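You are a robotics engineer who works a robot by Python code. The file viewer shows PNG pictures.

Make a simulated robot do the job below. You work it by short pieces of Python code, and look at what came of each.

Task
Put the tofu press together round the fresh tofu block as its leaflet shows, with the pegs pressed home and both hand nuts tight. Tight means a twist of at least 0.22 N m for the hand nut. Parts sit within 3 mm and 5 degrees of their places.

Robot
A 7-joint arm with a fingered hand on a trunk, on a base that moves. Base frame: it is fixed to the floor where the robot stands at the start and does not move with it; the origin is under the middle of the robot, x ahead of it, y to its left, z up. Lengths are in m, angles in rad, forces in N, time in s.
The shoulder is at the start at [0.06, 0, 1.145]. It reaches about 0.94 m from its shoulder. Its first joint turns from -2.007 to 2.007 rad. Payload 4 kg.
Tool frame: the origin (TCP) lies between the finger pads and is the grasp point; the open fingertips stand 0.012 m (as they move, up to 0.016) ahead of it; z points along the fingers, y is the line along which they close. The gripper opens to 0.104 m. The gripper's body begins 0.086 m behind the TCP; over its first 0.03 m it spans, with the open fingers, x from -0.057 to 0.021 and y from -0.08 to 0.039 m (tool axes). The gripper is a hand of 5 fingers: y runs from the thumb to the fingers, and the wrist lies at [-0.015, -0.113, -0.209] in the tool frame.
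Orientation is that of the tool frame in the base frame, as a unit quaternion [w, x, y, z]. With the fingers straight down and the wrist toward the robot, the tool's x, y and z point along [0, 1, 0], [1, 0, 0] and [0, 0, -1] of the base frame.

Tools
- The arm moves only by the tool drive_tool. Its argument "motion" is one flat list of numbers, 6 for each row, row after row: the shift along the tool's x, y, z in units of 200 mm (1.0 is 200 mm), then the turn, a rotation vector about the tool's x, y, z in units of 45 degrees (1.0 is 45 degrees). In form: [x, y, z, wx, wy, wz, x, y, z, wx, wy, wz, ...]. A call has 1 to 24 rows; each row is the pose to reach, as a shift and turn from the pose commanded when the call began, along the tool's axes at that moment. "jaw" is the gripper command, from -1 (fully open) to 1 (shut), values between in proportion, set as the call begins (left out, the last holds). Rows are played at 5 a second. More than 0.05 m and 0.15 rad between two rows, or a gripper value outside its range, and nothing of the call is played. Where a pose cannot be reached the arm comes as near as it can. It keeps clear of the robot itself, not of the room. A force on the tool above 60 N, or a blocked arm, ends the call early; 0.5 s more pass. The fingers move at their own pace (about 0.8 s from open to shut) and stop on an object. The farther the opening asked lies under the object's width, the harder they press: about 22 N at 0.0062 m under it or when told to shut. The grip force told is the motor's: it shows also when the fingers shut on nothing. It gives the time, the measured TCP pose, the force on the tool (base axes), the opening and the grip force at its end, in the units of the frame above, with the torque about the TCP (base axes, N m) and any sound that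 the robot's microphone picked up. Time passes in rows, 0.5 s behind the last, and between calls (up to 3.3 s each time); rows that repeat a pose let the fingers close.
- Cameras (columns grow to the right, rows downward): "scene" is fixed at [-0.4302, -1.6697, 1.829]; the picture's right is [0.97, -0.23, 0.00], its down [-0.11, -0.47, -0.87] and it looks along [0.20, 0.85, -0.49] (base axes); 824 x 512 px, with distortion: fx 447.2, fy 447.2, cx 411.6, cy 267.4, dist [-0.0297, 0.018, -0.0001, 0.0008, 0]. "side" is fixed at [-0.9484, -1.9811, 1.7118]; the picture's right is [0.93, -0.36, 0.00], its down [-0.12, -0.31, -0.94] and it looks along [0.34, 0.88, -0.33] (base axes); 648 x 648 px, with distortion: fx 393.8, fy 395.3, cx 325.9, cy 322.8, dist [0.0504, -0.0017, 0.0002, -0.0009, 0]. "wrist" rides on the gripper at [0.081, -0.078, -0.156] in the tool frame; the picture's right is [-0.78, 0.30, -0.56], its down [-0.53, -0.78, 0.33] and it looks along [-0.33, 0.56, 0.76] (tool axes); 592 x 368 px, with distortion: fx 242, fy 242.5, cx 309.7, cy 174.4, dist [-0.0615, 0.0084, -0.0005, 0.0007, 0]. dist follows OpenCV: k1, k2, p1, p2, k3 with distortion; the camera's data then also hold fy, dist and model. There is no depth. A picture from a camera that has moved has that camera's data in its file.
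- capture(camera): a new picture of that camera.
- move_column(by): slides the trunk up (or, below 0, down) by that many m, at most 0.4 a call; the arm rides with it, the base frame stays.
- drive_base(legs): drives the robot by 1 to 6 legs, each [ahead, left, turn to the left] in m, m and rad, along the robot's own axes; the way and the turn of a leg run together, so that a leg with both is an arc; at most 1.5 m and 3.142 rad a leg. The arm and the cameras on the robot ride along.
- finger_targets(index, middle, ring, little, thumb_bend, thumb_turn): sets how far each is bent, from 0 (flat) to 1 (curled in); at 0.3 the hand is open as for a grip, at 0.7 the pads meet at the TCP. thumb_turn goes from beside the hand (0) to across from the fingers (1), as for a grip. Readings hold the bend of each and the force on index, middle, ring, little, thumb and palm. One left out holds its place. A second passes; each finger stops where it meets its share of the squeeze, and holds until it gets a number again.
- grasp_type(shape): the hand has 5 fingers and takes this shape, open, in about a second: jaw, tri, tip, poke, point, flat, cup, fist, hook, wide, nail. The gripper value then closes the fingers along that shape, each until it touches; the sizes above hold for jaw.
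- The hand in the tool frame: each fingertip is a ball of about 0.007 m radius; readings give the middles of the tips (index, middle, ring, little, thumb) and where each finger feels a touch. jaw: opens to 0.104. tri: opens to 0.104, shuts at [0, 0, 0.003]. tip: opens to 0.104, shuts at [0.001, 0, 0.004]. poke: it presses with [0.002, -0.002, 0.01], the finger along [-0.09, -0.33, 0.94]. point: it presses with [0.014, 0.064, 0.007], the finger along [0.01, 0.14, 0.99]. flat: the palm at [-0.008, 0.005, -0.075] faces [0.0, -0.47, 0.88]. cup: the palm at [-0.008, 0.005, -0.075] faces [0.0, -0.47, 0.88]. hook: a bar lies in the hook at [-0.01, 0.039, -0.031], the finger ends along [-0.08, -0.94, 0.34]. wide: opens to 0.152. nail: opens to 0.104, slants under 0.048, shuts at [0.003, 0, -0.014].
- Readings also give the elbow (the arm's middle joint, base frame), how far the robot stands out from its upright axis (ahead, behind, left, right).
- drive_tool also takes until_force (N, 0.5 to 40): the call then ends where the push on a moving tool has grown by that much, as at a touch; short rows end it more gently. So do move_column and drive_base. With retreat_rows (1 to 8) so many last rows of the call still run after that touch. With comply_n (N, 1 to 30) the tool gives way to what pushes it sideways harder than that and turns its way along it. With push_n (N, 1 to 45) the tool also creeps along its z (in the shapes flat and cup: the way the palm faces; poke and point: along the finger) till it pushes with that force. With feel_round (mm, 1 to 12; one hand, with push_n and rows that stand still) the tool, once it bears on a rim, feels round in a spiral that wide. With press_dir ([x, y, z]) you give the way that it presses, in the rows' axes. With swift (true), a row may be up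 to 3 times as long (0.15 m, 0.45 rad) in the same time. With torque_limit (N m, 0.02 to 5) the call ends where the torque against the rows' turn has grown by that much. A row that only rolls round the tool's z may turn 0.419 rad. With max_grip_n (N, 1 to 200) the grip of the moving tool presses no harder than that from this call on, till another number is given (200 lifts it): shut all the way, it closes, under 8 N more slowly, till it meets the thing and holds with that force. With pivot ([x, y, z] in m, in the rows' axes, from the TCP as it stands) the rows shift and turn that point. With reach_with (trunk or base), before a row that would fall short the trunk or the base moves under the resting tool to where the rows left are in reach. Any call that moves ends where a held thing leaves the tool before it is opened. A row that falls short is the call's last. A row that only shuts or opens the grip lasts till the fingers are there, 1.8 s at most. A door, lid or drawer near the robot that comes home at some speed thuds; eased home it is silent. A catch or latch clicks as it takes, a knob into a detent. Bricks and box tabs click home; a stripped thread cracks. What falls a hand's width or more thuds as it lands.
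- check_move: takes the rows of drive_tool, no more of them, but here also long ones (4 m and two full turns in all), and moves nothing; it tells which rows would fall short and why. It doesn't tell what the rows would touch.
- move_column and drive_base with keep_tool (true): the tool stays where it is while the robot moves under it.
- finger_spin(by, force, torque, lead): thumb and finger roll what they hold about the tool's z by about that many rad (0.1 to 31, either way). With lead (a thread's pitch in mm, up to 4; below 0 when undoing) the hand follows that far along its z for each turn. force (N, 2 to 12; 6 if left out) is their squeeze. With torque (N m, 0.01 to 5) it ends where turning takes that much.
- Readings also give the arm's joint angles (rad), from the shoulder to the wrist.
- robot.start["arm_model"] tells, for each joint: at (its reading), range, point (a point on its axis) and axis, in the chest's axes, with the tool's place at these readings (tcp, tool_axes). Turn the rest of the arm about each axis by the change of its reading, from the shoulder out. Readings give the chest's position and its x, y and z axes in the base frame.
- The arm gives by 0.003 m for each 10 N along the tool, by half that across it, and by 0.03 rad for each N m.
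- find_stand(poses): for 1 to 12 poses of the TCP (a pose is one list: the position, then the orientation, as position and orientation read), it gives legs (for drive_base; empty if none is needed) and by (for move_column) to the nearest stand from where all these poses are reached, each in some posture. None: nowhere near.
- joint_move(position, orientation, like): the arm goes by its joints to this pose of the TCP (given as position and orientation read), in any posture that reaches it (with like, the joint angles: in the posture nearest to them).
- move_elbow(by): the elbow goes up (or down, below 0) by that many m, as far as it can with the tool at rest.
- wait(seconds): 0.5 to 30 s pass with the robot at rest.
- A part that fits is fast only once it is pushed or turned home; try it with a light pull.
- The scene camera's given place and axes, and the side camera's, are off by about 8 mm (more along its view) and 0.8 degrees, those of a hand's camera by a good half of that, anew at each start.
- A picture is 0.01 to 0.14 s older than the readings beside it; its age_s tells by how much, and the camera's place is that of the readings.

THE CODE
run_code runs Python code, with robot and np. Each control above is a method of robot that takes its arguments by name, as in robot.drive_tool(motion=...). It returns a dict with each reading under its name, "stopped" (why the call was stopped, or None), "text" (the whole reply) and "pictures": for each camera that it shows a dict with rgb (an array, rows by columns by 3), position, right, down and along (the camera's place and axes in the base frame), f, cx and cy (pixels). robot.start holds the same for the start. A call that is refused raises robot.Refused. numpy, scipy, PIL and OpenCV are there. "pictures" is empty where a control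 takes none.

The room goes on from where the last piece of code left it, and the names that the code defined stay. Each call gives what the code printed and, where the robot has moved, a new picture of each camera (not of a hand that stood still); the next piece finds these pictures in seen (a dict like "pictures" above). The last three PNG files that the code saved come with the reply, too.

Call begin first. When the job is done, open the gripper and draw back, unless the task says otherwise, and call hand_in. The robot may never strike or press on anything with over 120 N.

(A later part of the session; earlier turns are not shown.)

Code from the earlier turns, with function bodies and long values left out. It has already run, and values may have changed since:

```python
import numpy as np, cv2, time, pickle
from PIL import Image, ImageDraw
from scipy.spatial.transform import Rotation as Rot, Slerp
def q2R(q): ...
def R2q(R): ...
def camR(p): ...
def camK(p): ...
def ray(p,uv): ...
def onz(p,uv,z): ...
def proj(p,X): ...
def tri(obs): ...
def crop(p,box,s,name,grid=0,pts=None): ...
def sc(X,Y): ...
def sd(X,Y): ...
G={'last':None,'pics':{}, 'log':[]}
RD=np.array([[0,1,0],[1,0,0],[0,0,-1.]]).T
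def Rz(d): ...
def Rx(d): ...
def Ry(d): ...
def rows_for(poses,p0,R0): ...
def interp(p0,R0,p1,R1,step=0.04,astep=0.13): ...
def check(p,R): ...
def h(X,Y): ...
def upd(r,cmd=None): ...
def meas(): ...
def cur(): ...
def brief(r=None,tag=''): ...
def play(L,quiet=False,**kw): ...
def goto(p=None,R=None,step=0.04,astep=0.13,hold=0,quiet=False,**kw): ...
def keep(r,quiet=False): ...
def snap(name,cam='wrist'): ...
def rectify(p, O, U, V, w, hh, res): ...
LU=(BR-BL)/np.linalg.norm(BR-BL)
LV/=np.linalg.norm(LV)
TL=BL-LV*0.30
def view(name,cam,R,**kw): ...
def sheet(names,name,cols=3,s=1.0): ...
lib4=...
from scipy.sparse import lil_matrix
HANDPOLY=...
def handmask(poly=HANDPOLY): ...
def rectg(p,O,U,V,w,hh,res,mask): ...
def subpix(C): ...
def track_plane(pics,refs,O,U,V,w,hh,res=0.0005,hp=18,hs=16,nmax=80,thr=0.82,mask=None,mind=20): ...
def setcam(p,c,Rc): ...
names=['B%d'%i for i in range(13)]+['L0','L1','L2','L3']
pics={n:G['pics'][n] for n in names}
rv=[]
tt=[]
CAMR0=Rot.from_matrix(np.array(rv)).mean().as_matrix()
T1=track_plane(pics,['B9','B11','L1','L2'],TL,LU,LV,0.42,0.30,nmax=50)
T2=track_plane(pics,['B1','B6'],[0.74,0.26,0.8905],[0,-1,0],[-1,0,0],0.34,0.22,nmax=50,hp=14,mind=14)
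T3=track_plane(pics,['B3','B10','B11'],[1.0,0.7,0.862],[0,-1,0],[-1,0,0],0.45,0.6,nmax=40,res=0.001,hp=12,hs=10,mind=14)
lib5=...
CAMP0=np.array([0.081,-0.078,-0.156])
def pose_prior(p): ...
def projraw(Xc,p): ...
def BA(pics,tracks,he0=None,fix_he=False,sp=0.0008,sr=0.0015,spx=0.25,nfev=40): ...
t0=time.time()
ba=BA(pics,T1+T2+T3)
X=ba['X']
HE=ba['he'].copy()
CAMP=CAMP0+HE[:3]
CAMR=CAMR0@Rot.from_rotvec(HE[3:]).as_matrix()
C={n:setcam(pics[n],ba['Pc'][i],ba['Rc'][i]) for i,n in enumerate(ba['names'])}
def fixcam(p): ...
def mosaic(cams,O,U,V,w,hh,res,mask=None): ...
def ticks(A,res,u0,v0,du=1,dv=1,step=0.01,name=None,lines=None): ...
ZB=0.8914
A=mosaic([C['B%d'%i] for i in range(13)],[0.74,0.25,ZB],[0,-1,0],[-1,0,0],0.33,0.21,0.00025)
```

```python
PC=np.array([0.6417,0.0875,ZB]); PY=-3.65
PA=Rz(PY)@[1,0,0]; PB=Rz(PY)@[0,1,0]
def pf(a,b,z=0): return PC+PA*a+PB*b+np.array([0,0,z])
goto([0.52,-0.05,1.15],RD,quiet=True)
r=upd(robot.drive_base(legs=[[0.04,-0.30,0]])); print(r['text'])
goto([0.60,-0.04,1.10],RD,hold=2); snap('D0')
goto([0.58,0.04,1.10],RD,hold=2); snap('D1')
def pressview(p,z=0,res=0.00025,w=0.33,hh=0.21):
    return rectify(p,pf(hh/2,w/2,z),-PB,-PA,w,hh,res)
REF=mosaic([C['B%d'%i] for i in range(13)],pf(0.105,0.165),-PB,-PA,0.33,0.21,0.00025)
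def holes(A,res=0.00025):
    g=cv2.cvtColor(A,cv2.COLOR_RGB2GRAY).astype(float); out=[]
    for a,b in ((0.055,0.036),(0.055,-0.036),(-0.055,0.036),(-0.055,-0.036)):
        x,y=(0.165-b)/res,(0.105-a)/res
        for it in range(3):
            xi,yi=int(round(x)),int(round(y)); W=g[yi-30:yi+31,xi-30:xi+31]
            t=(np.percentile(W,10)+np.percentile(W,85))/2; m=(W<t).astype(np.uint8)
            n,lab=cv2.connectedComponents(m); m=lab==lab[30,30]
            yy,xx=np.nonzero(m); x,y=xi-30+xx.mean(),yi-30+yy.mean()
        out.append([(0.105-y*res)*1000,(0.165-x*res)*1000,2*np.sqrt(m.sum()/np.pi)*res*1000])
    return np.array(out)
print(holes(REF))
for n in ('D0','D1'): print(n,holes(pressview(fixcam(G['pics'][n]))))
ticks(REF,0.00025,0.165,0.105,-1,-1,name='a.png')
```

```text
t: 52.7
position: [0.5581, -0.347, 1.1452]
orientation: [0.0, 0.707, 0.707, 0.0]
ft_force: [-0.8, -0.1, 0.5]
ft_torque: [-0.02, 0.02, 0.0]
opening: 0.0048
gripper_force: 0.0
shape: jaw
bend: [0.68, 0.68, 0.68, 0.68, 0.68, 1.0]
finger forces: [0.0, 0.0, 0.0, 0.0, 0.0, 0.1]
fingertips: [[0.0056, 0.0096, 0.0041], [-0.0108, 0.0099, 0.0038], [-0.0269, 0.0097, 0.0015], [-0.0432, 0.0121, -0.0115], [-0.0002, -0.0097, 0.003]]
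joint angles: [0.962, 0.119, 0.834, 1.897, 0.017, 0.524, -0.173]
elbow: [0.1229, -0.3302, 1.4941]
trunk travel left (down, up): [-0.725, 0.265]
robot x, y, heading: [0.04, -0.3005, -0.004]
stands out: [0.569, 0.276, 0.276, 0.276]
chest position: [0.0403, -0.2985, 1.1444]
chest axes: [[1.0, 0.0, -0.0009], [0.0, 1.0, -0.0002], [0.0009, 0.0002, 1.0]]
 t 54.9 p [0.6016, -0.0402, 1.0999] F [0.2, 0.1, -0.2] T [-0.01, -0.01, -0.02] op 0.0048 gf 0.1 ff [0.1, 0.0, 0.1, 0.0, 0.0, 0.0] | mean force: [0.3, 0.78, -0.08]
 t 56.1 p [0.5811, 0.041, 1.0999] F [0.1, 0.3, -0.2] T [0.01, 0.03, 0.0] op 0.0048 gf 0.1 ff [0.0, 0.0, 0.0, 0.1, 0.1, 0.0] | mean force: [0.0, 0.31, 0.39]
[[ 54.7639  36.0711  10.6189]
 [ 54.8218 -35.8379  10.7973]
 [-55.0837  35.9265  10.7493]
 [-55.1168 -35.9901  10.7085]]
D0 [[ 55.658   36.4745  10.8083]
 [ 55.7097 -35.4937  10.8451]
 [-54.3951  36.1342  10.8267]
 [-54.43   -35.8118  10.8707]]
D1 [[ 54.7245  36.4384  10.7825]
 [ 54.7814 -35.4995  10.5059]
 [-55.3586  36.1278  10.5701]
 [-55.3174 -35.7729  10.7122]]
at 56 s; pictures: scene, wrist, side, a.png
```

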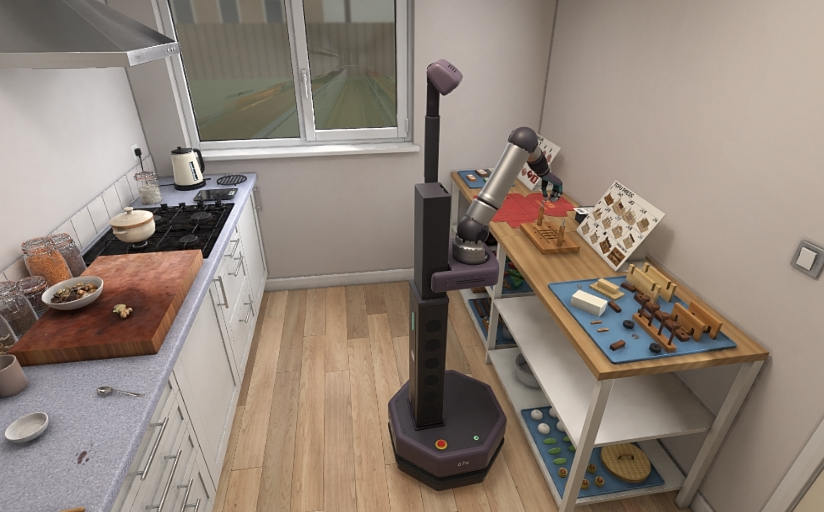

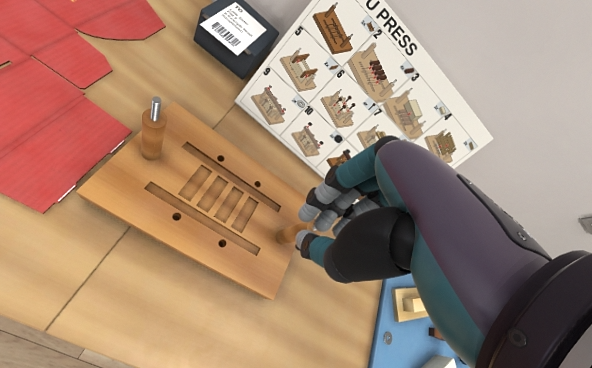

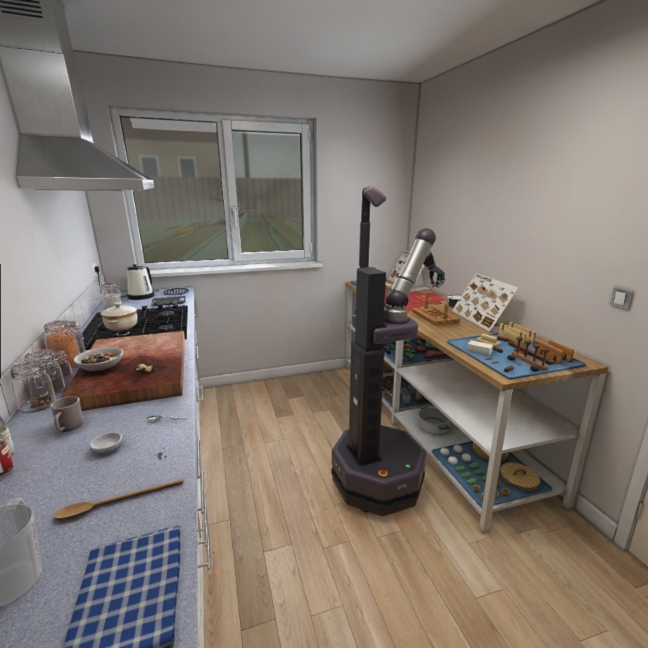

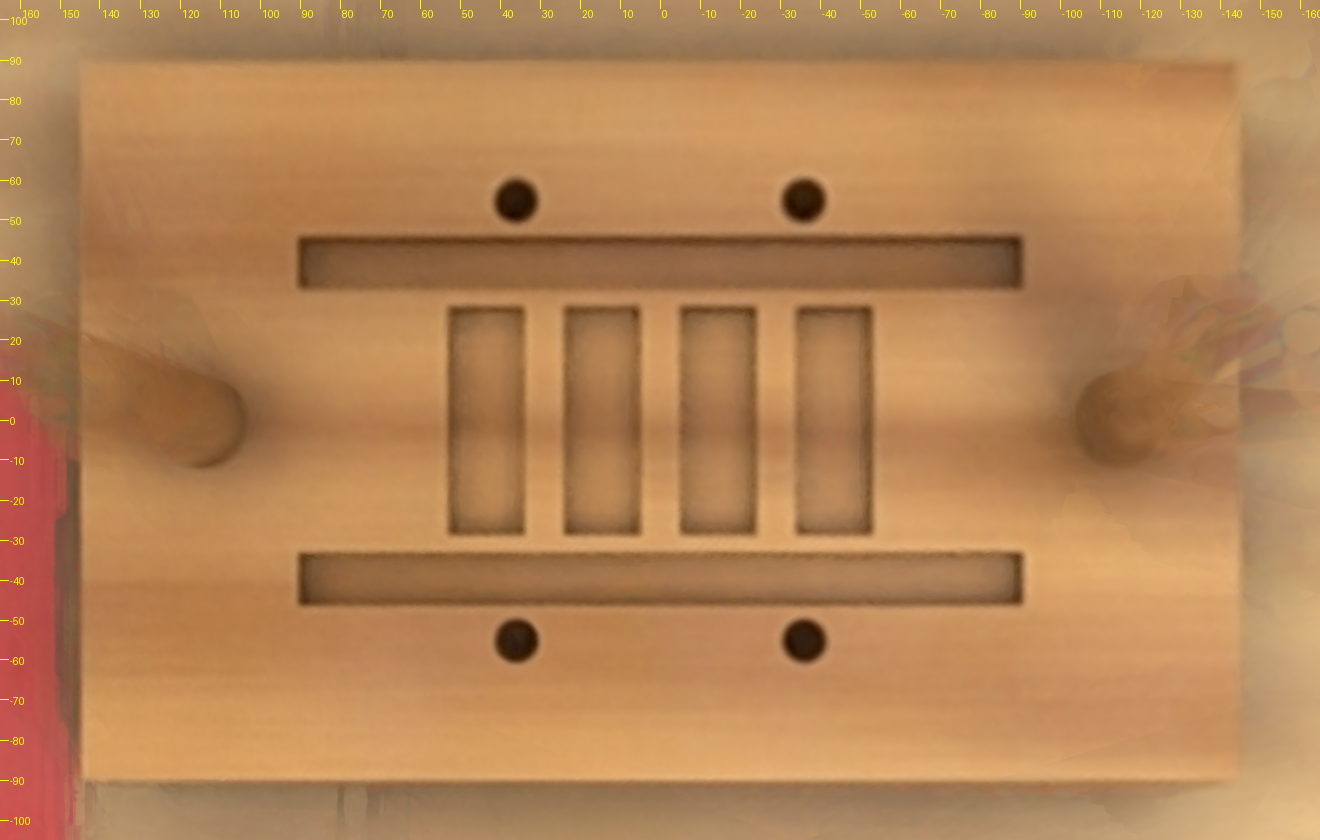

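```python
goto([0.55,-0.2,1.12],RD,quiet=True)
r=upd(robot.drive_base(legs=[[0.0,-0.18,0]])); brief(r)
def view(name,cam,R,zmin=1.03,**kw):
    p=np.array(cam)-R@CAMP
    assert p[2]>zmin and (p[0]<0.76 or (p[1]<-0.4 and p[0]<0.9)),p
    t=check(p,R)
    if not t.startswith('every row'): print(name,'skip',t[:150]); return
    goto(p,R,quiet=True,hold=2,**kw); snap(name)
V=[('M0',[0.48,-0.38,1.2],RD),('M1',[0.62,-0.38,1.2],RD),('M2',[0.72,-0.45,1.2],RD),('M3',[0.60,-0.52,1.2],RD),('M4',[0.47,-0.53,1.2],RD),
   ('M5',[0.47,-0.66,1.2],RD),('M6',[0.60,-0.66,1.2],RD),('M7',[0.71,-0.62,1.2],RD),
   ('M8',[0.66,-0.72,1.2],Rz(60)@RD),('M9',[0.52,-0.72,1.2],Rz(60)@RD),('M10',[0.55,-0.55,1.2],Rz(60)@RD),('M11',[0.68,-0.55,1.2],Rz(60)@RD),
   ('M12',[0.75,-0.52,1.22],Ry(20)@RD),('M13',[0.72,-0.42,1.2],Rz(-50)@RD),('M14',[0.56,-0.40,1.2],Rz(-50)@RD)]
for n,c,R in V: view(n,c,R)
sheet([v[0] for v in V],'a.png',3,0.8)
```

```text
t 60.0 p [0.5531, -0.3798, 1.1194] F [-0.4, -0.7, 0.5] T [-0.02, 0.01, 0.03] op 0.0048 gf 0.0 ff [0.1, 0.0, 0.0, 0.0, 0.0, 0.0] | 
M8 skip would fall short: row 1 (row 1: joint 4 at its end (1 is at the shoulder); short by 0.001 m and 0.105 rad; no clear posture reaches the last pose from
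at 85 s; pictures: scene, wrist, side, a.png
```

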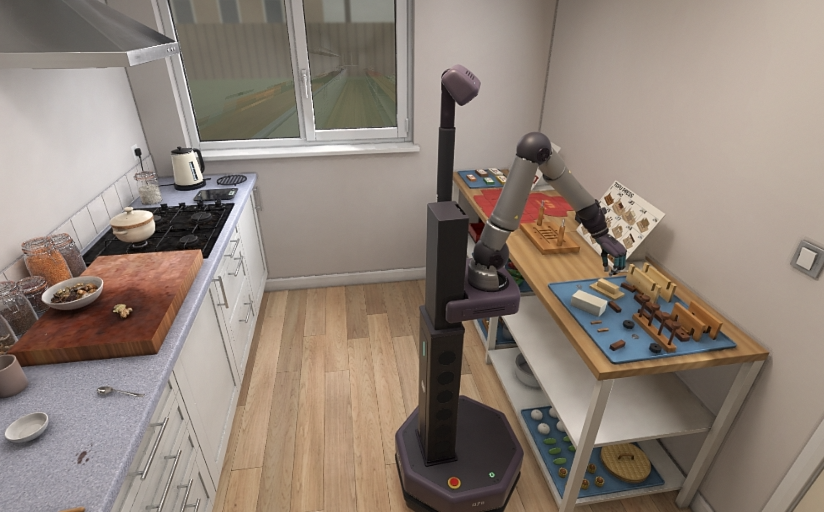

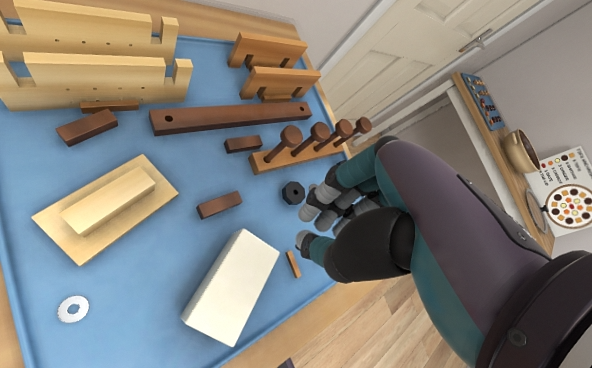

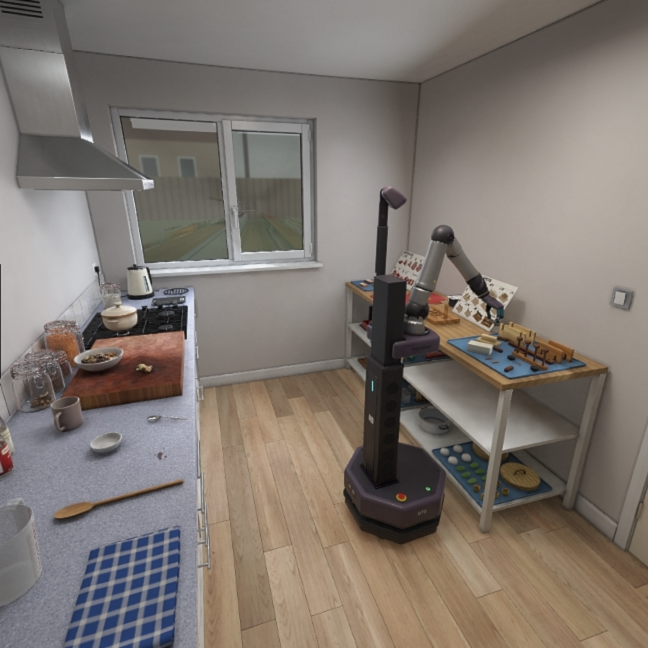

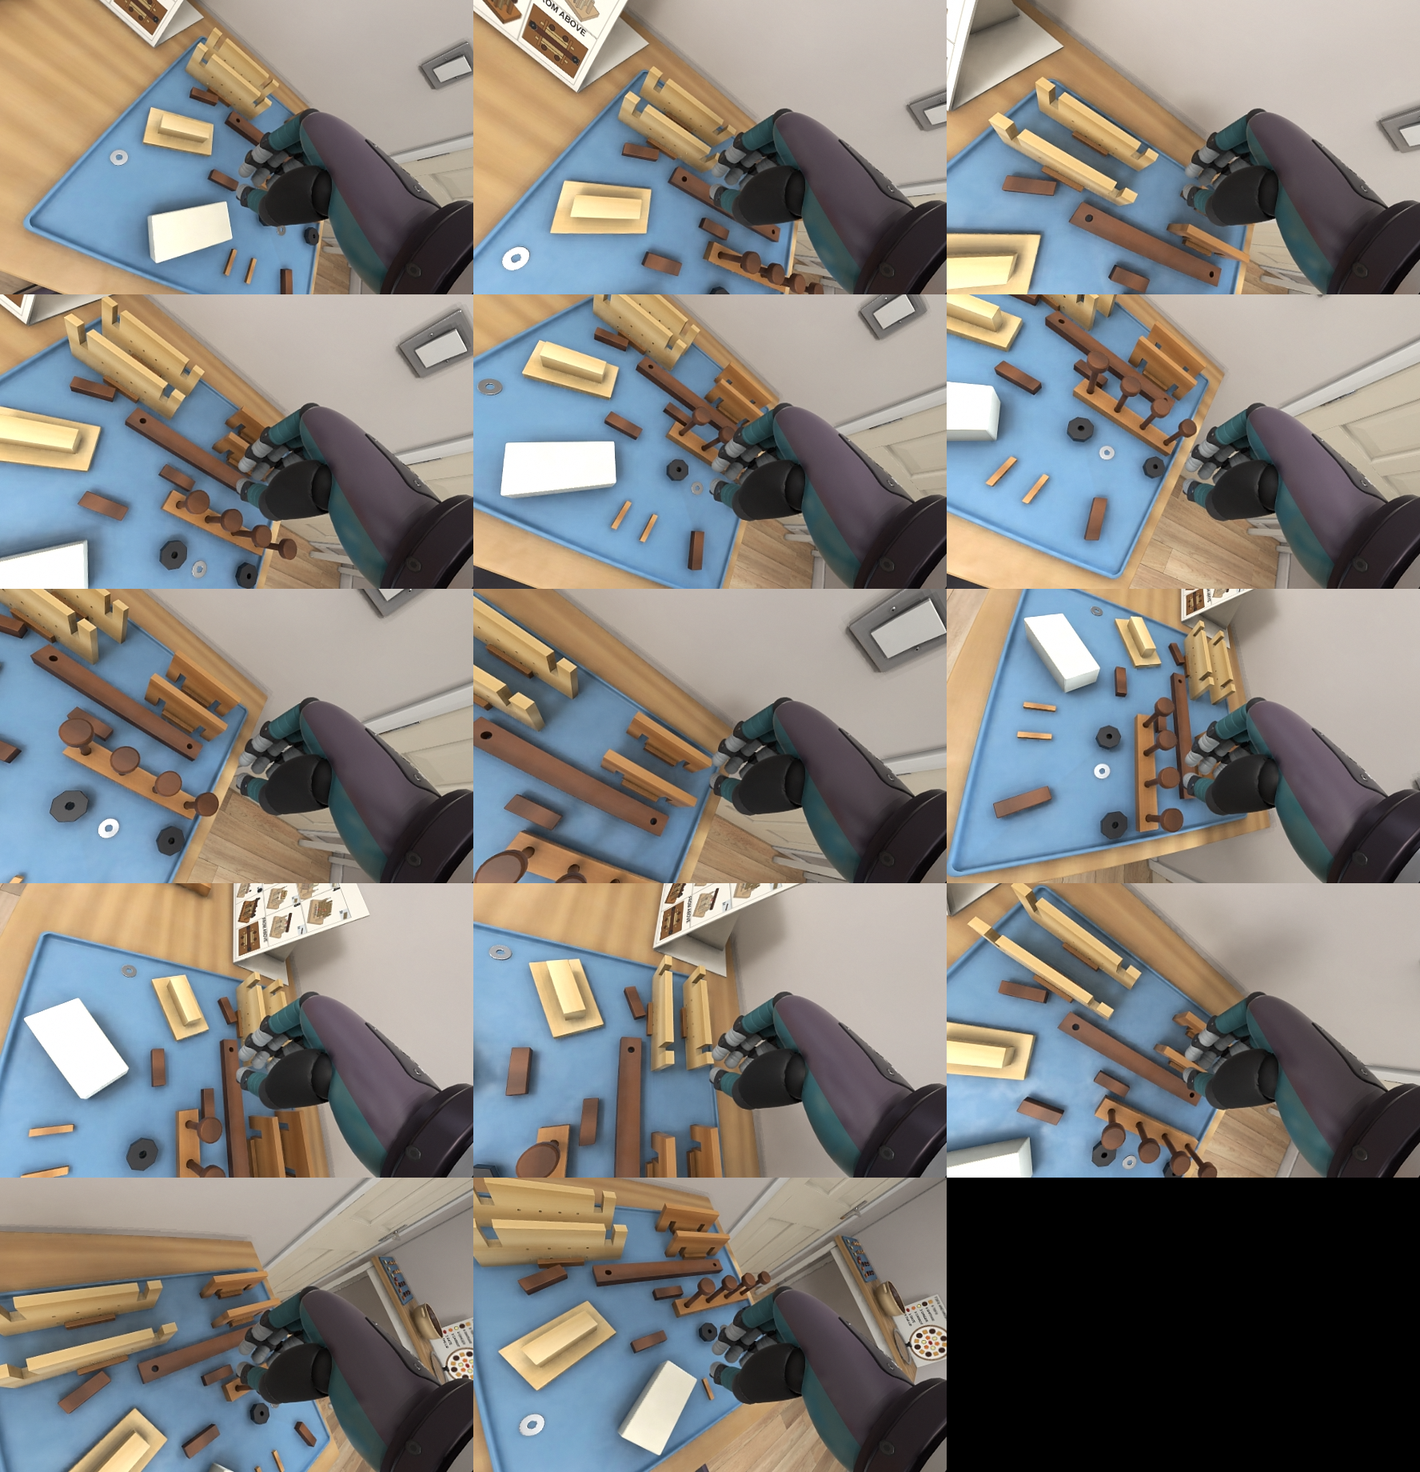

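```python
MN=[n for n in ['M%d'%i for i in range(15)] if n in G['pics']]
for n in MN: C[n]=fixcam(G['pics'][n])
A=mosaic([C[n] for n in MN],[0.95,-0.28,0.875],[0,-1,0],[-1,0,0],0.52,0.55,0.0004)
ticks(A,0.0004,-0.28,0.95,-1,-1,step=0.02,name='a.png')
```

```text
at 85 s; pictures: a.png
```

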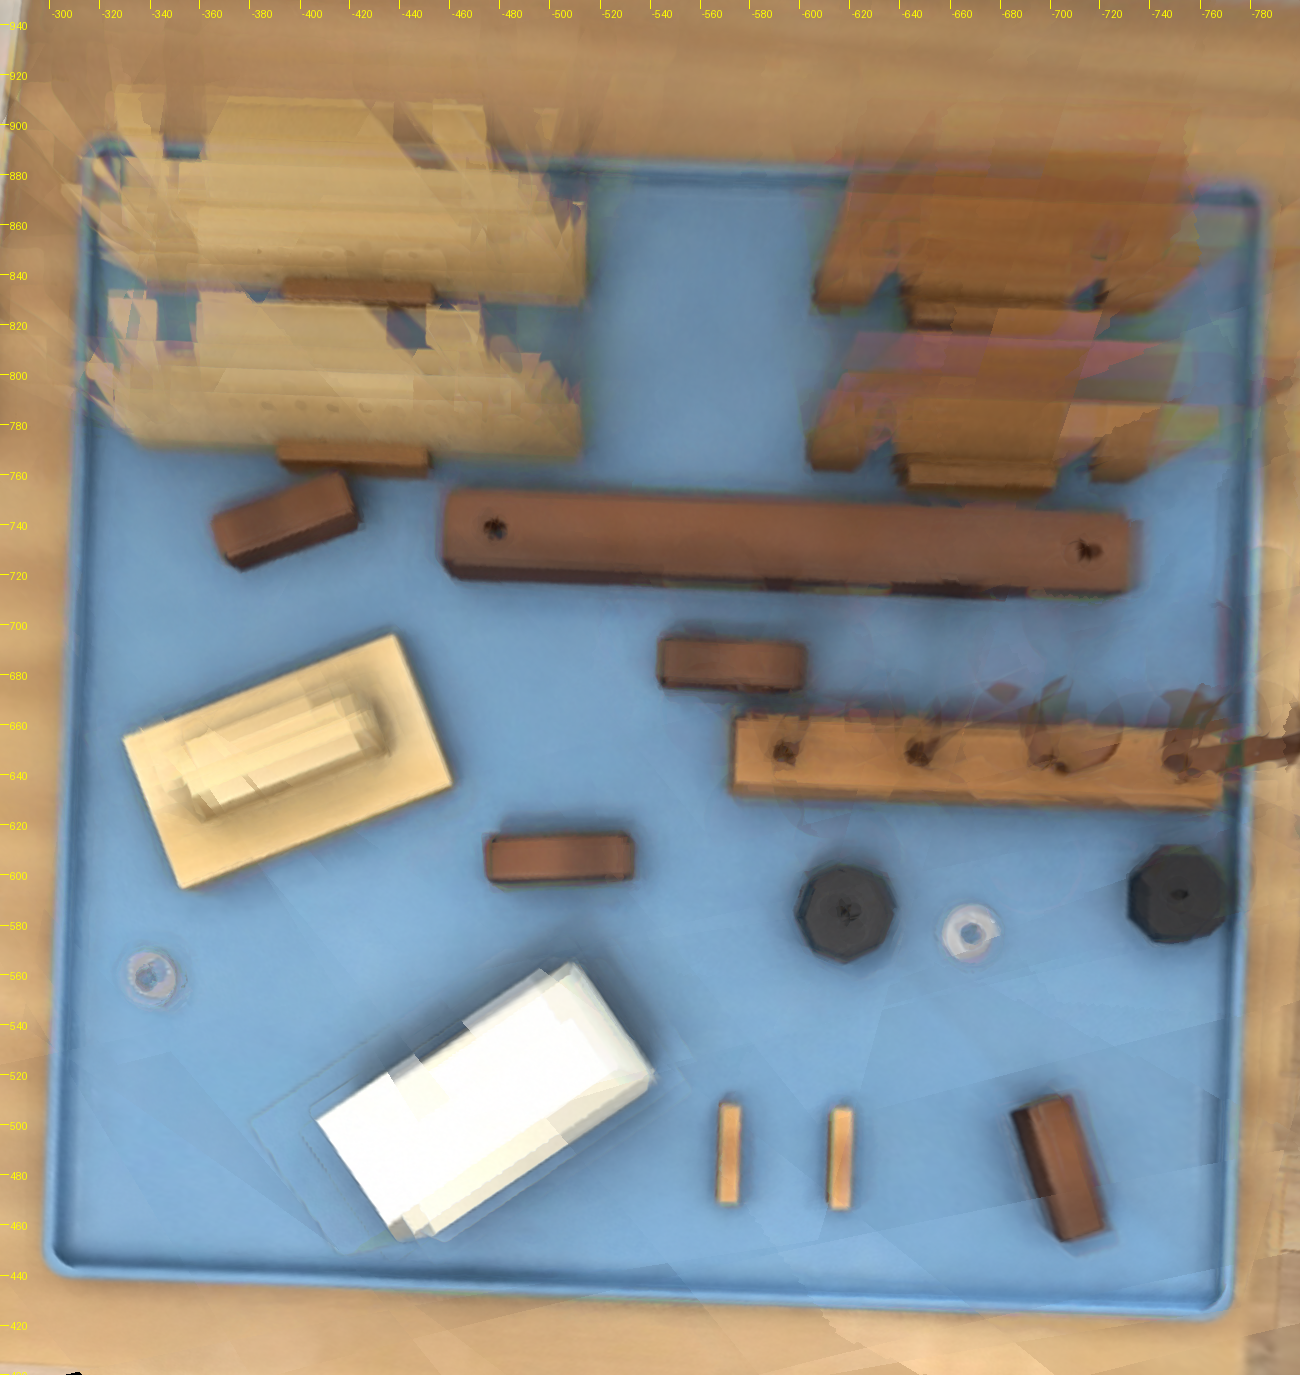

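```python
crop(C['M3'],(60,0,340,200),4,'a.png',grid=20)
crop(C['M6'],(30,50,350,368),3,'b.png',grid=20)
crop(C['M14'],(0,0,380,200),3,'c.png',grid=20)
```

```text
at 85 s; pictures: a.png, b.png, c.png
```

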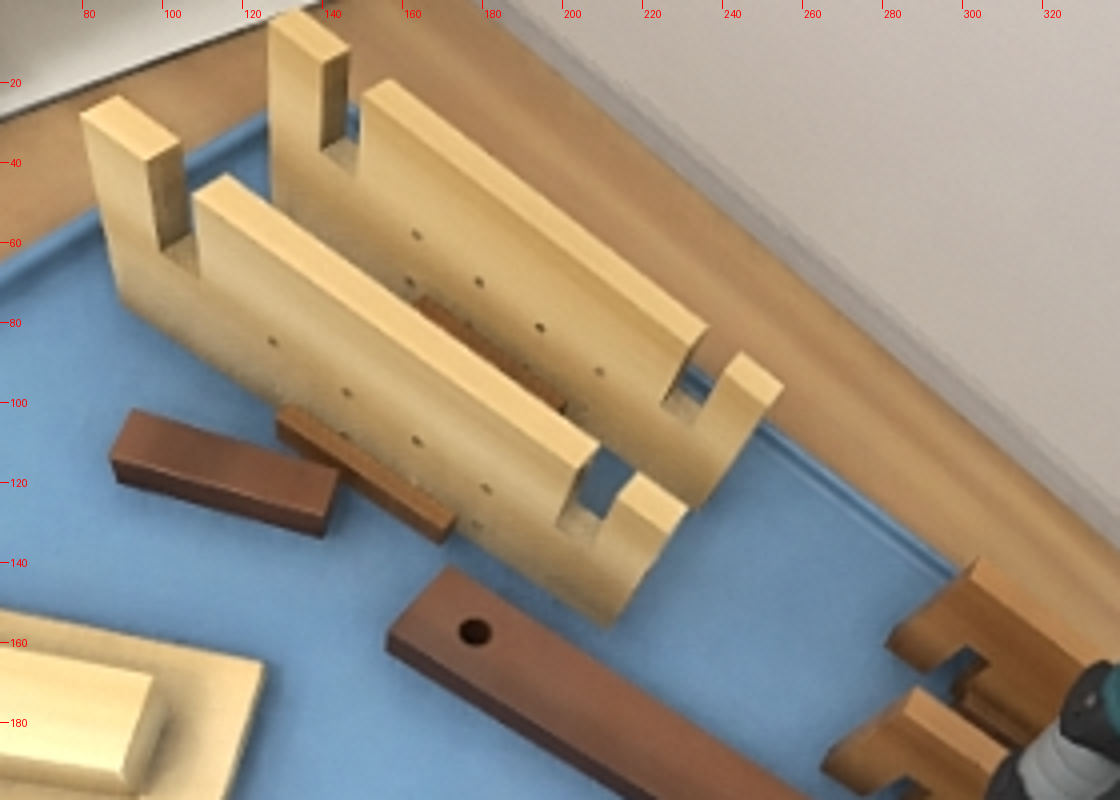

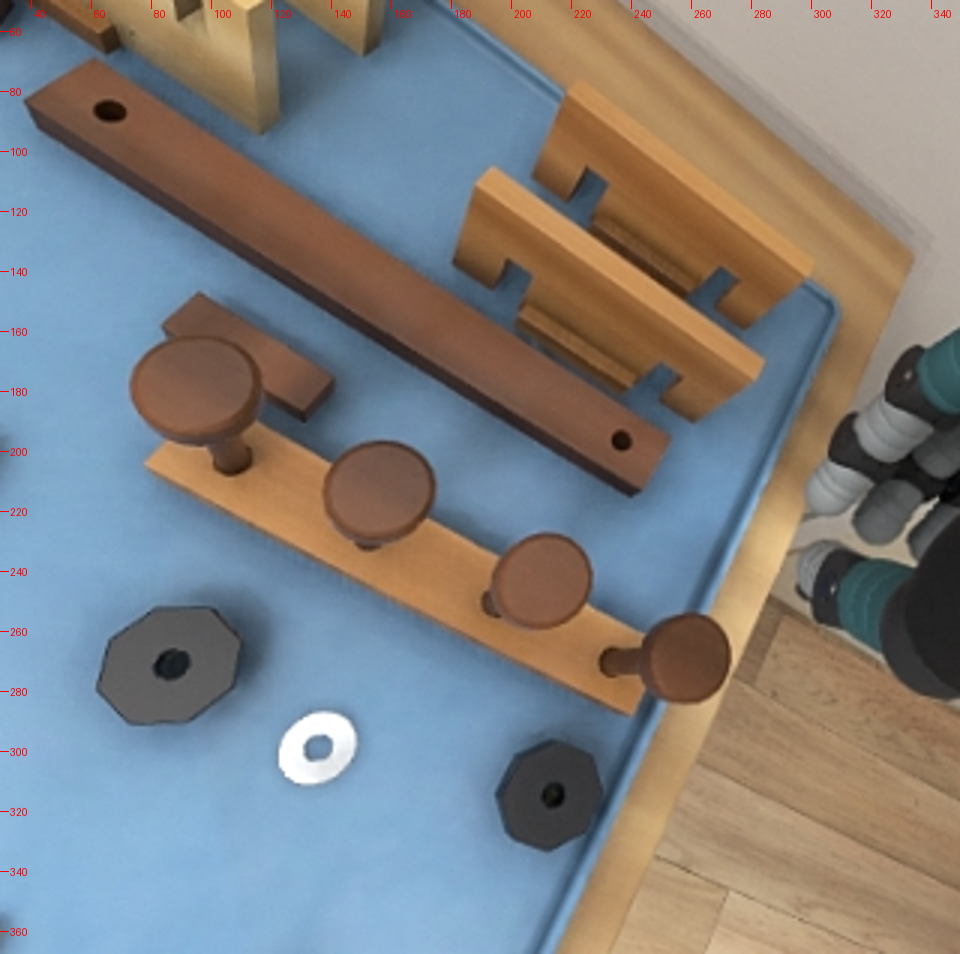

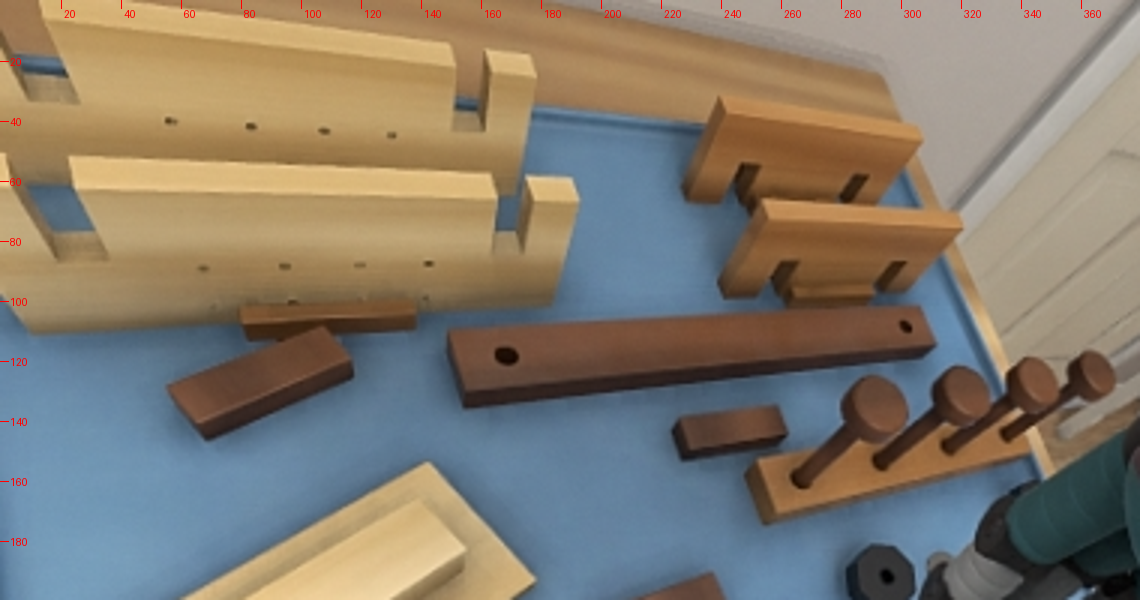

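```python
lib6=r'''
from scipy.ndimage import map_coordinates
def hs_box(x0,x1,y0,y1,z0,z1):
    return (np.array([[1,0,0],[-1,0,0],[0,1,0],[0,-1,0],[0,0,1],[0,0,-1.]]),np.array([x1,-x0,y1,-y0,z1,-z0]))
def hs_prism(ap,z0,z1,n=16,c=(0,0)):
    a=np.arange(n)*2*np.pi/n; N=np.r_[np.c_[np.cos(a),np.sin(a),0*a],[[0,0,1],[0,0,-1]]]
    return (N,np.r_[ap+N[:n,:2]@np.array(c),z1,-z0])
def e_extr(prof,T):
    E=[];n=len(prof)
    for i in range(n):
        a,b=prof[i],prof[(i+1)%n]
        for y in (-T/2,T/2): E.append(((a[0],y,a[1]),(b[0],y,b[1])))
        E.append(((a[0],-T/2,a[1]),(a[0],T/2,a[1])))
    return E
def e_box(L,W,z0,z1): return e_extr([(-L/2,z0),(L/2,z0),(L/2,z1),(-L/2,z1)],W)
def shape(kind,d):
    E=[];Ci=[];Cy=[];H=[]
    if kind=='box':
        L,W,h=d; E=e_box(L,W,0,h); H=[hs_box(-L/2,L/2,-W/2,W/2,0,h)]
    elif kind=='lid':
        L,W,h,l,w,h2=d; E=e_box(L,W,0,h)+e_box(l,w,h,h2); H=[hs_box(-L/2,L/2,-W/2,W/2,0,h),hs_box(-l/2,l/2,-w/2,w/2,0,h2)]
    elif kind=='bar':
        L,W,h,s,D=d; E=e_box(L,W,0,h); H=[hs_box(-L/2,L/2,-W/2,W/2,0,h)]; Ci=[((s,0,h),D/2),((-s,0,h),D/2)]
    elif kind in('wallL','wallE'):
        L,T,h,s,w,k=d
        if kind=='wallL':
            prof=[(-L/2,0),(L/2,0),(L/2,h),(s+w/2,h),(s+w/2,k),(s-w/2,k),(s-w/2,h),(-s+w/2,h),(-s+w/2,k),(-s-w/2,k),(-s-w/2,h),(-L/2,h)]; zz=(0,k)
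        else:
            prof=[(-L/2,h),(L/2,h),(L/2,0),(s+w/2,0),(s+w/2,k),(s-w/2,k),(s-w/2,0),(-s+w/2,0),(-s+w/2,k),(-s-w/2,k),(-s-w/2,0),(-L/2,0)]; zz=(k,h)
        E=e_extr(prof,T); H=[hs_box(-L/2,L/2,-T/2,T/2,*zz),hs_box(-L/2,-s-w/2,-T/2,T/2,0,h),hs_box(s+w/2,L/2,-T/2,T/2,0,h),hs_box(-s+w/2,s-w/2,-T/2,T/2,0,h)]
    elif kind=='peg':
        D,h,D2,h2=d; Cy=[(D/2,0,h),(D2/2,h,h2)]; Ci=[((0,0,h),D2/2),((0,0,h2),D2/2)]; H=[hs_prism(D/2,0,h+.001),hs_prism(D2/2,h,h2)]
    elif kind=='post':
        D,h,D2,h2=d; Cy=[(D/2,0,h),(D2/2,h,h2)]; Ci=[((0,0,h),D/2),((0,0,h2),D2/2),((0,0,0),D/2)]; H=[hs_prism(D/2,0,h),hs_prism(D2/2,h-.001,h2)]
    elif kind=='washer':
        D,h,Di=d; Ci=[((0,0,h),D/2),((0,0,h),Di/2)]; H=[]
    elif kind=='nut':
        A,h,Di=d; r=A/2/np.cos(np.pi/8); V=[(r*np.cos((i+.5)*np.pi/4),r*np.sin((i+.5)*np.pi/4)) for i in range(8)]
        for i in range(8):
            a,b=V[i],V[(i+1)%8]; E+=[(a+(0,),b+(0,)),(a+(h,),b+(h,))]
        Ci=[((0,0,h),Di/2)]; H=[hs_prism(A/2,0,h,8)]
    elif kind=='base':
        L,W,h=d; E=[e for e in e_box(L,W,-h,0)]; H=[hs_box(-L/2,L/2,-W/2,W/2,-h,0)]
        def rect(x,y,a,b):
            P=[(x-a/2,y-b/2,0),(x+a/2,y-b/2,0),(x+a/2,y+b/2,0),(x-a/2,y+b/2,0)]; return [(P[i],P[(i+1)%4]) for i in range(4)]
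        for s in(-1,1):
            E+=rect(s*.0395,0,.0132,.1812)+rect(0,s*.0145,.0572,.0192)+rect(0,s*.0435,.0572,.0192)
            Ci+=[((s*.055,.036,0),.0054),((s*.055,-.036,0),.0054)]
    return np.array(E,float).reshape(-1,2,3),Ci,Cy,H
class Obj:
    def __init__(s,kind,dims,pos,yaw=0,R=None):
        s.kind=kind; s.d=np.array(dims,float); s.p=np.array(pos,float); s.R=Rz(yaw) if R is None else np.array(R)
    def copy(s): return Obj(s.kind,s.d,s.p,R=s.R)
    @property
    def yaw(s): return np.degrees(np.arctan2(s.R[1,0],s.R[0,0]))
    @property
    def tilt(s): return np.degrees(np.arccos(np.clip(s.R[2,2],-1,1)))
    def __repr__(s): return '%s d=%s p=%s yaw=%.2f tilt=%.2f'%(s.kind,np.round(s.d*1000,1),np.round(s.p*1000,1),s.yaw,s.tilt)
def samples(o,cam,cnt=None,ds=0.003):
    E,Ci,Cy,H=shape(o.kind,o.d); P=[];T=[]
    if cnt is None: cnt=[max(1,int(np.linalg.norm(b-a)/ds)-1) for a,b in E]+[max(12,int(2*np.pi*r/ds*1.5)) for c,r in Ci]+[max(1,int((b-a)/ds)-1) for r,a,b in Cy]
    k=0
    for a,b in E:
        t=((np.arange(cnt[k])+1)/(cnt[k]+1))[:,None]; P.append(a+(b-a)*t); T.append(np.tile(b-a,(cnt[k],1))); k+=1
    for c,r in Ci:
        t=np.arange(cnt[k])*2*np.pi/cnt[k]; P.append(np.array(c)+r*np.c_[np.cos(t),np.sin(t),0*t]); T.append(np.c_[-np.sin(t),np.cos(t),0*t]); k+=1
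    cl=o.R.T@(cam-o.p)
    for r,a,b in Cy:
        th=np.arctan2(cl[1],cl[0]); al=np.arccos(min(1,r/np.hypot(cl[0],cl[1]))); t=(np.arange(cnt[k])+1)/(cnt[k]+1)
        for sg in(-1,1):
            P.append(np.c_[0*t+r*np.cos(th+sg*al),0*t+r*np.sin(th+sg*al),a+(b-a)*t]); T.append(np.tile([0,0,1.],(cnt[k],1)))
        k+=1
    P=np.vstack(P);T=np.vstack(T); T=T/np.linalg.norm(T,axis=1,keepdims=True)
    return P@o.R.T+o.p,T@o.R.T,cnt
def occluded(X,cam,objs,own=None,shr=0.0004,grow=0.0008):
    occ=np.zeros(len(X),bool)
    for o in objs:
        c=o.R.T@(cam-o.p); D=(X-cam)@o.R
        for N,d in shape(o.kind,o.d)[3]:
            d=d-shr; den=D@N.T; num=d-N@c
            with np.errstate(all='ignore'): t=num/den
            t0=np.where(den<0,t,-np.inf).max(1); t1=np.where(den>0,t,np.inf).min(1)
            occ|=(t0<t1)&(t0<0.9995)&(t1>0)
    return occ
def prep(p):
    if 'g' not in p: p['g']=cv2.GaussianBlur(p['rgb'].astype(np.float32),(0,0),0.5)
    return p['g']
def search(p,uv,nrm,rng,sig,thr=6):
    g=prep(p); s=np.arange(-rng-1,rng+1.01,0.25)
    tg=np.c_[-nrm[:,1],nrm[:,0]]; acc=0
    for o in(-1,0,1):
        U=uv[:,None,:]+nrm[:,None,:]*s[None,:,None]+o*tg[:,None,:]
        acc=acc+np.stack([map_coordinates(g[...,c],[U[...,1],U[...,0]],order=1,mode='nearest') for c in range(3)],-1)/3
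    Gm=np.linalg.norm(acc[:,6:]-acc[:,:-6],axis=2)/1.5; sc=s[3:-3]
    pk=np.zeros_like(Gm,bool); pk[:,1:-1]=(Gm[:,1:-1]>=Gm[:,:-2])&(Gm[:,1:-1]>Gm[:,2:])
    W=np.where(pk&(Gm>thr),np.sqrt(Gm)*np.exp(-sc**2/2/sig**2),0); i=W.argmax(1); ar=np.arange(len(uv)); ok=W[ar,i]>0
    i=np.clip(i,1,len(sc)-2); a,b,c=Gm[ar,i-1],Gm[ar,i],Gm[ar,i+1]
    off=sc[i]+0.25*np.clip(0.5*(a-c)/(a-2*b+c-1e-9),-1,1)
    return off,ok,b
def visible_samples(o,p,scene,mask,ds=0.003):
    cam=np.array(p['position']); X,T,cnt=samples(o,cam,ds=ds)
    Xc=(X-cam)@camR(p); uv=proj(p,X)
    ok=(Xc[:,2]>0.03)&(np.hypot(Xc[:,0],Xc[:,1])<1.9*Xc[:,2])&(uv[:,0]>3)&(uv[:,0]<588)&(uv[:,1]>3)&(uv[:,1]<364)
    m=p.get('mask',mask)
    ok[ok]&=m[uv[ok,1].round().astype(int),uv[ok,0].round().astype(int)]>0
    if ok.any(): ok[ok]&=~occluded(X[ok],cam,scene)
    t=proj(p,X+T*1e-4)-uv; ln=np.linalg.norm(t,axis=1); t/=ln[:,None]+1e-12
    ok&=ln>0.02
    return X,uv,np.c_[-t[:,1],t[:,0]],ok,cnt
def perturb(o,x,spec):
    q=o.copy(); k=0; rv=np.zeros(3)
    for s in spec:
        if s in('x','y','z'): q.p['xyz'.index(s)]+=x[k]
        elif s in('rx','ry','rz'): rv['xyz'.index(s[1])]+=x[k]*10
        else: q.d[s]+=x[k]
        k+=1
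    q.R=Rot.from_rotvec(rv).as_matrix()@q.R; return q
def camper(p,x):
    R=Rot.from_rotvec(x[3:]*2).as_matrix(); ctr=p.get('P',np.array(p['position']))
    q=setcam(p,ctr+R@(np.array(p['position'])-ctr)+x[:3],R@camR(p))
    if 'P' in p: q['P']=p['P']+x[:3]; q['R']=R@p['R']
    return q
def fit(objs,specs,cams,others=(),mask=None,sched=(5,3,2,1.5,1.2),camsig=0.0,prior=0.01,ds=0.003,thr=6,verbose=True):
    """objs: dict name->Obj (changed in place); specs: name->free params; cams: dict name->picture (replaced in dict if camsig>0)"""
    mask=handmask() if mask is None else mask
    on=list(objs); cn=list(cams); off={};k=0
    for n in on: off[n]=k; k+=len(specs.get(n,()))
    nc=k
    if camsig: k+=6*len(cn)
    tot=np.zeros(k)
    for rng in sched:
        scene=list(objs.values())+list(others); rows=[];res=[];wt=[];tag=[]
        for ci,c in enumerate(cn):
            p=cams[c]; prep(p); cam=np.array(p['position'])
            pp=[camper(p,np.eye(6)[j]*1e-5) for j in range(6)] if camsig else []
            for n in on:
                o=objs[n]; X,uv,nr,ok,cnt=visible_samples(o,p,scene,mask,ds)
                if ok.sum()<3: continue
                idx=np.nonzero(ok)[0]; d,f,g=search(p,uv[idx],nr[idx],rng,rng*0.7,thr); idx=idx[f]; d=d[f]; g=g[f]
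                if len(idx)==0: continue
                J=np.zeros((len(idx),k)); sp=specs.get(n,())
                for j in range(len(sp)):
                    X2=samples(perturb(o,np.eye(len(sp))[j]*1e-5,sp),cam,cnt)[0][idx]
                    J[:,off[n]+j]=((proj(p,X2)-uv[idx])*nr[idx]).sum(1)/1e-5
                for j,q in enumerate(pp): J[:,nc+6*ci+j]=((proj(q,X[idx])-uv[idx])*nr[idx]).sum(1)/1e-5
                rows.append(J);res.append(d);wt.append(np.minimum(g/25,1));tag+=[n]*len(idx)
        if not rows: print('no edges'); return None
        J=np.vstack(rows);r=np.concatenate(res);w0=np.concatenate(wt);tag=np.array(tag)
        pw=np.r_[np.full(nc,1/prior**2),np.full(k-nc,1/max(camsig,1e-9)**2)]; dx=np.zeros(k); cs=max(0.35,rng*0.25)
        for it in range(8):
            e=r-J@dx; w=w0/(1+(e/cs)**2)**(1 if it<2 else 2)/1.0**2
            Hh=J.T@(J*w[:,None])+np.diag(pw); dx=np.linalg.solve(Hh,J.T@(w*r)-pw*tot)
        tot+=dx
        for n in on:
            sp=specs.get(n,()); q=perturb(objs[n],dx[off[n]:off[n]+len(sp)],sp); objs[n].p,objs[n].R,objs[n].d=q.p,q.R,q.d
        if camsig:
            for ci,c in enumerate(cn): cams[c]=camper(cams[c],dx[nc+6*ci:nc+6*ci+6])
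    e=r-J@dx; sd=np.sqrt(np.diag(np.linalg.inv(Hh)))
    if verbose:
        for n in on:
            m=tag==n
            if specs.get(n) and m.any(): print(n,objs[n],'n',m.sum(),'med %.2f'%np.median(np.abs(e[m])),'sd',np.round(sd[off[n]:off[n]+min(6,len(specs[n]))]*1000,2))
    return dict(tot=tot,nc=nc,e=e,sd=sd)
def overlay(p,objs,box=None,s=3,name=None,others=(),mask=None,ds=0.002):
    mask=np.full((368,592),255,np.uint8) if mask is None else mask
    box=box or (0,0,592,368); I=crop(p,box,s,None,grid=20); d=ImageDraw.Draw(I); objs=list(objs)
    for o in objs:
        X,uv,nr,ok,_=visible_samples(o,p,objs+list(others),mask,ds)
        for u,v in uv[ok]:
            x,y=(u-box[0]+.5)*s,(v-box[1]+.5)*s; d.rectangle([x-.5,y-.5,x+.5,y+.5],fill=(0,255,0))
    if name: I.save(name)
    return I
'''
open('lib6.py','w').write(lib6); exec(lib6)
def c3(X,Y): return (60+X/4-.5,Y/4-.5)
def c6(X,Y): return (30+X/3-.5,50+Y/3-.5)
def c14(X,Y): return (X/3-.5,Y/3-.5)
print('wl1 top right back',tri([(C['M3'],c3(689,510)),(C['M14'],c14(573,177))]))
print('wl1 slotR inner top back',tri([(C['M3'],c3(600,444)),(C['M14'],c14(491,175))]))
print('wl1 slotL inner top back',tri([(C['M3'],c3(226,173)),(C['M14'],c14(69,156))]))
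print('wl1 slot bottom front',tri([(C['M3'],c3(556,524)),(C['M14'],c14(492,251))]))
print('wl1 bot',tri([(C['M3'],c3(610,628)),(C['M14'],c14(553,303))]))
print('wl2 top right back',tri([(C['M3'],c3(784,386)),(C['M14'],c14(532,55))]))
print('we1 top left back',tri([(C['M6'],c6(493,166)),(C['M14'],c14(763,199))]))
print('we1 top right back',tri([(C['M6'],c6(765,361)),(C['M14'],c14(958,212))]))
print('we2 top right back',tri([(C['M6'],c6(815,265)),(C['M14'],c14(919,127))]))
for a,b in (((195,386),(875,402)),((380,490),(962,389)),((544,580),(1033,379)),((688,657),(1093,372))): print('peg',tri([(C['M6'],c6(*a)),(C['M14'],c14(*b))]))
print('barhole',tri([(C['M6'],c6(110,111)),(C['M14'],c14(506,356)),(C['M3'],c3(475,632))]),tri([(C['M6'],c6(622,441)),(C['M14'],c14(906,326))]))
print('lid handle',tri([(C['M3'],c3(155,675)),(C['M14'],c14(420,499))]),tri([(C['M3'],c3(265,663)),(C['M14'],c14(428,462))]))
```

```text
wl1 top right back (array([ 0.7812, -0.5125,  0.9412]), [0.1435286000977802, 0.15961122323710303])
wl1 slotR inner top back (array([ 0.7823, -0.4812,  0.9408]), [0.4157361291652417, 0.48368236828765465])
wl1 slotL inner top back (array([ 0.7862, -0.3636,  0.9415]), [0.31373880752037026, 0.47811388226421137])
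wl1 slot bottom front (array([ 0.7704, -0.4812,  0.9085]), [0.08101760129349786, 0.09104749311519852])
wl1 bot (array([ 0.7698, -0.5118,  0.8678]), [0.1359280307879414, 0.144729500516241])
wl2 top right back (array([ 0.8444, -0.5145,  0.9428]), [0.2427981409915835, 0.3014036016141691])
we1 top left back (array([ 0.777 , -0.6039,  0.9355]), [0.045960012882666886, 0.039452527623274114])
we1 top right back (array([ 0.7723, -0.7387,  0.9353]), [0.1610465003373986, 0.12436521462545197])
we2 top right back (array([ 0.8358, -0.7413,  0.9352]), [0.19287273662077564, 0.16683782815703813])
peg (array([ 0.648 , -0.5907,  0.9659]), [1.9501430529504464, 1.160115651216423])
peg (array([ 0.6465, -0.6432,  0.9655]), [1.787506295080522, 1.019534422418327])
peg (array([ 0.6449, -0.6955,  0.9649]), [1.6402877614999025, 0.9054308862622562])
peg (array([ 0.6427, -0.7478,  0.9645]), [1.1087397302202926, 0.5951220766685752])
barhole (array([ 0.7352, -0.4788,  0.8834]), [0.27513036787140815, 0.1384694881094717, 0.34976881464632853]) (array([ 0.7273, -0.7086,  0.8831]), [0.15850297146920028, 0.11573346955796533])
lid handle (array([ 0.6715, -0.4278,  0.9034]), [0.5955812948440689, 0.5781942431659944]) (array([ 0.6967, -0.4378,  0.875 ]), [0.17390326008385554, 0.17628484758049875])
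at 85 s; pictures: none, as the robot has not moved
```

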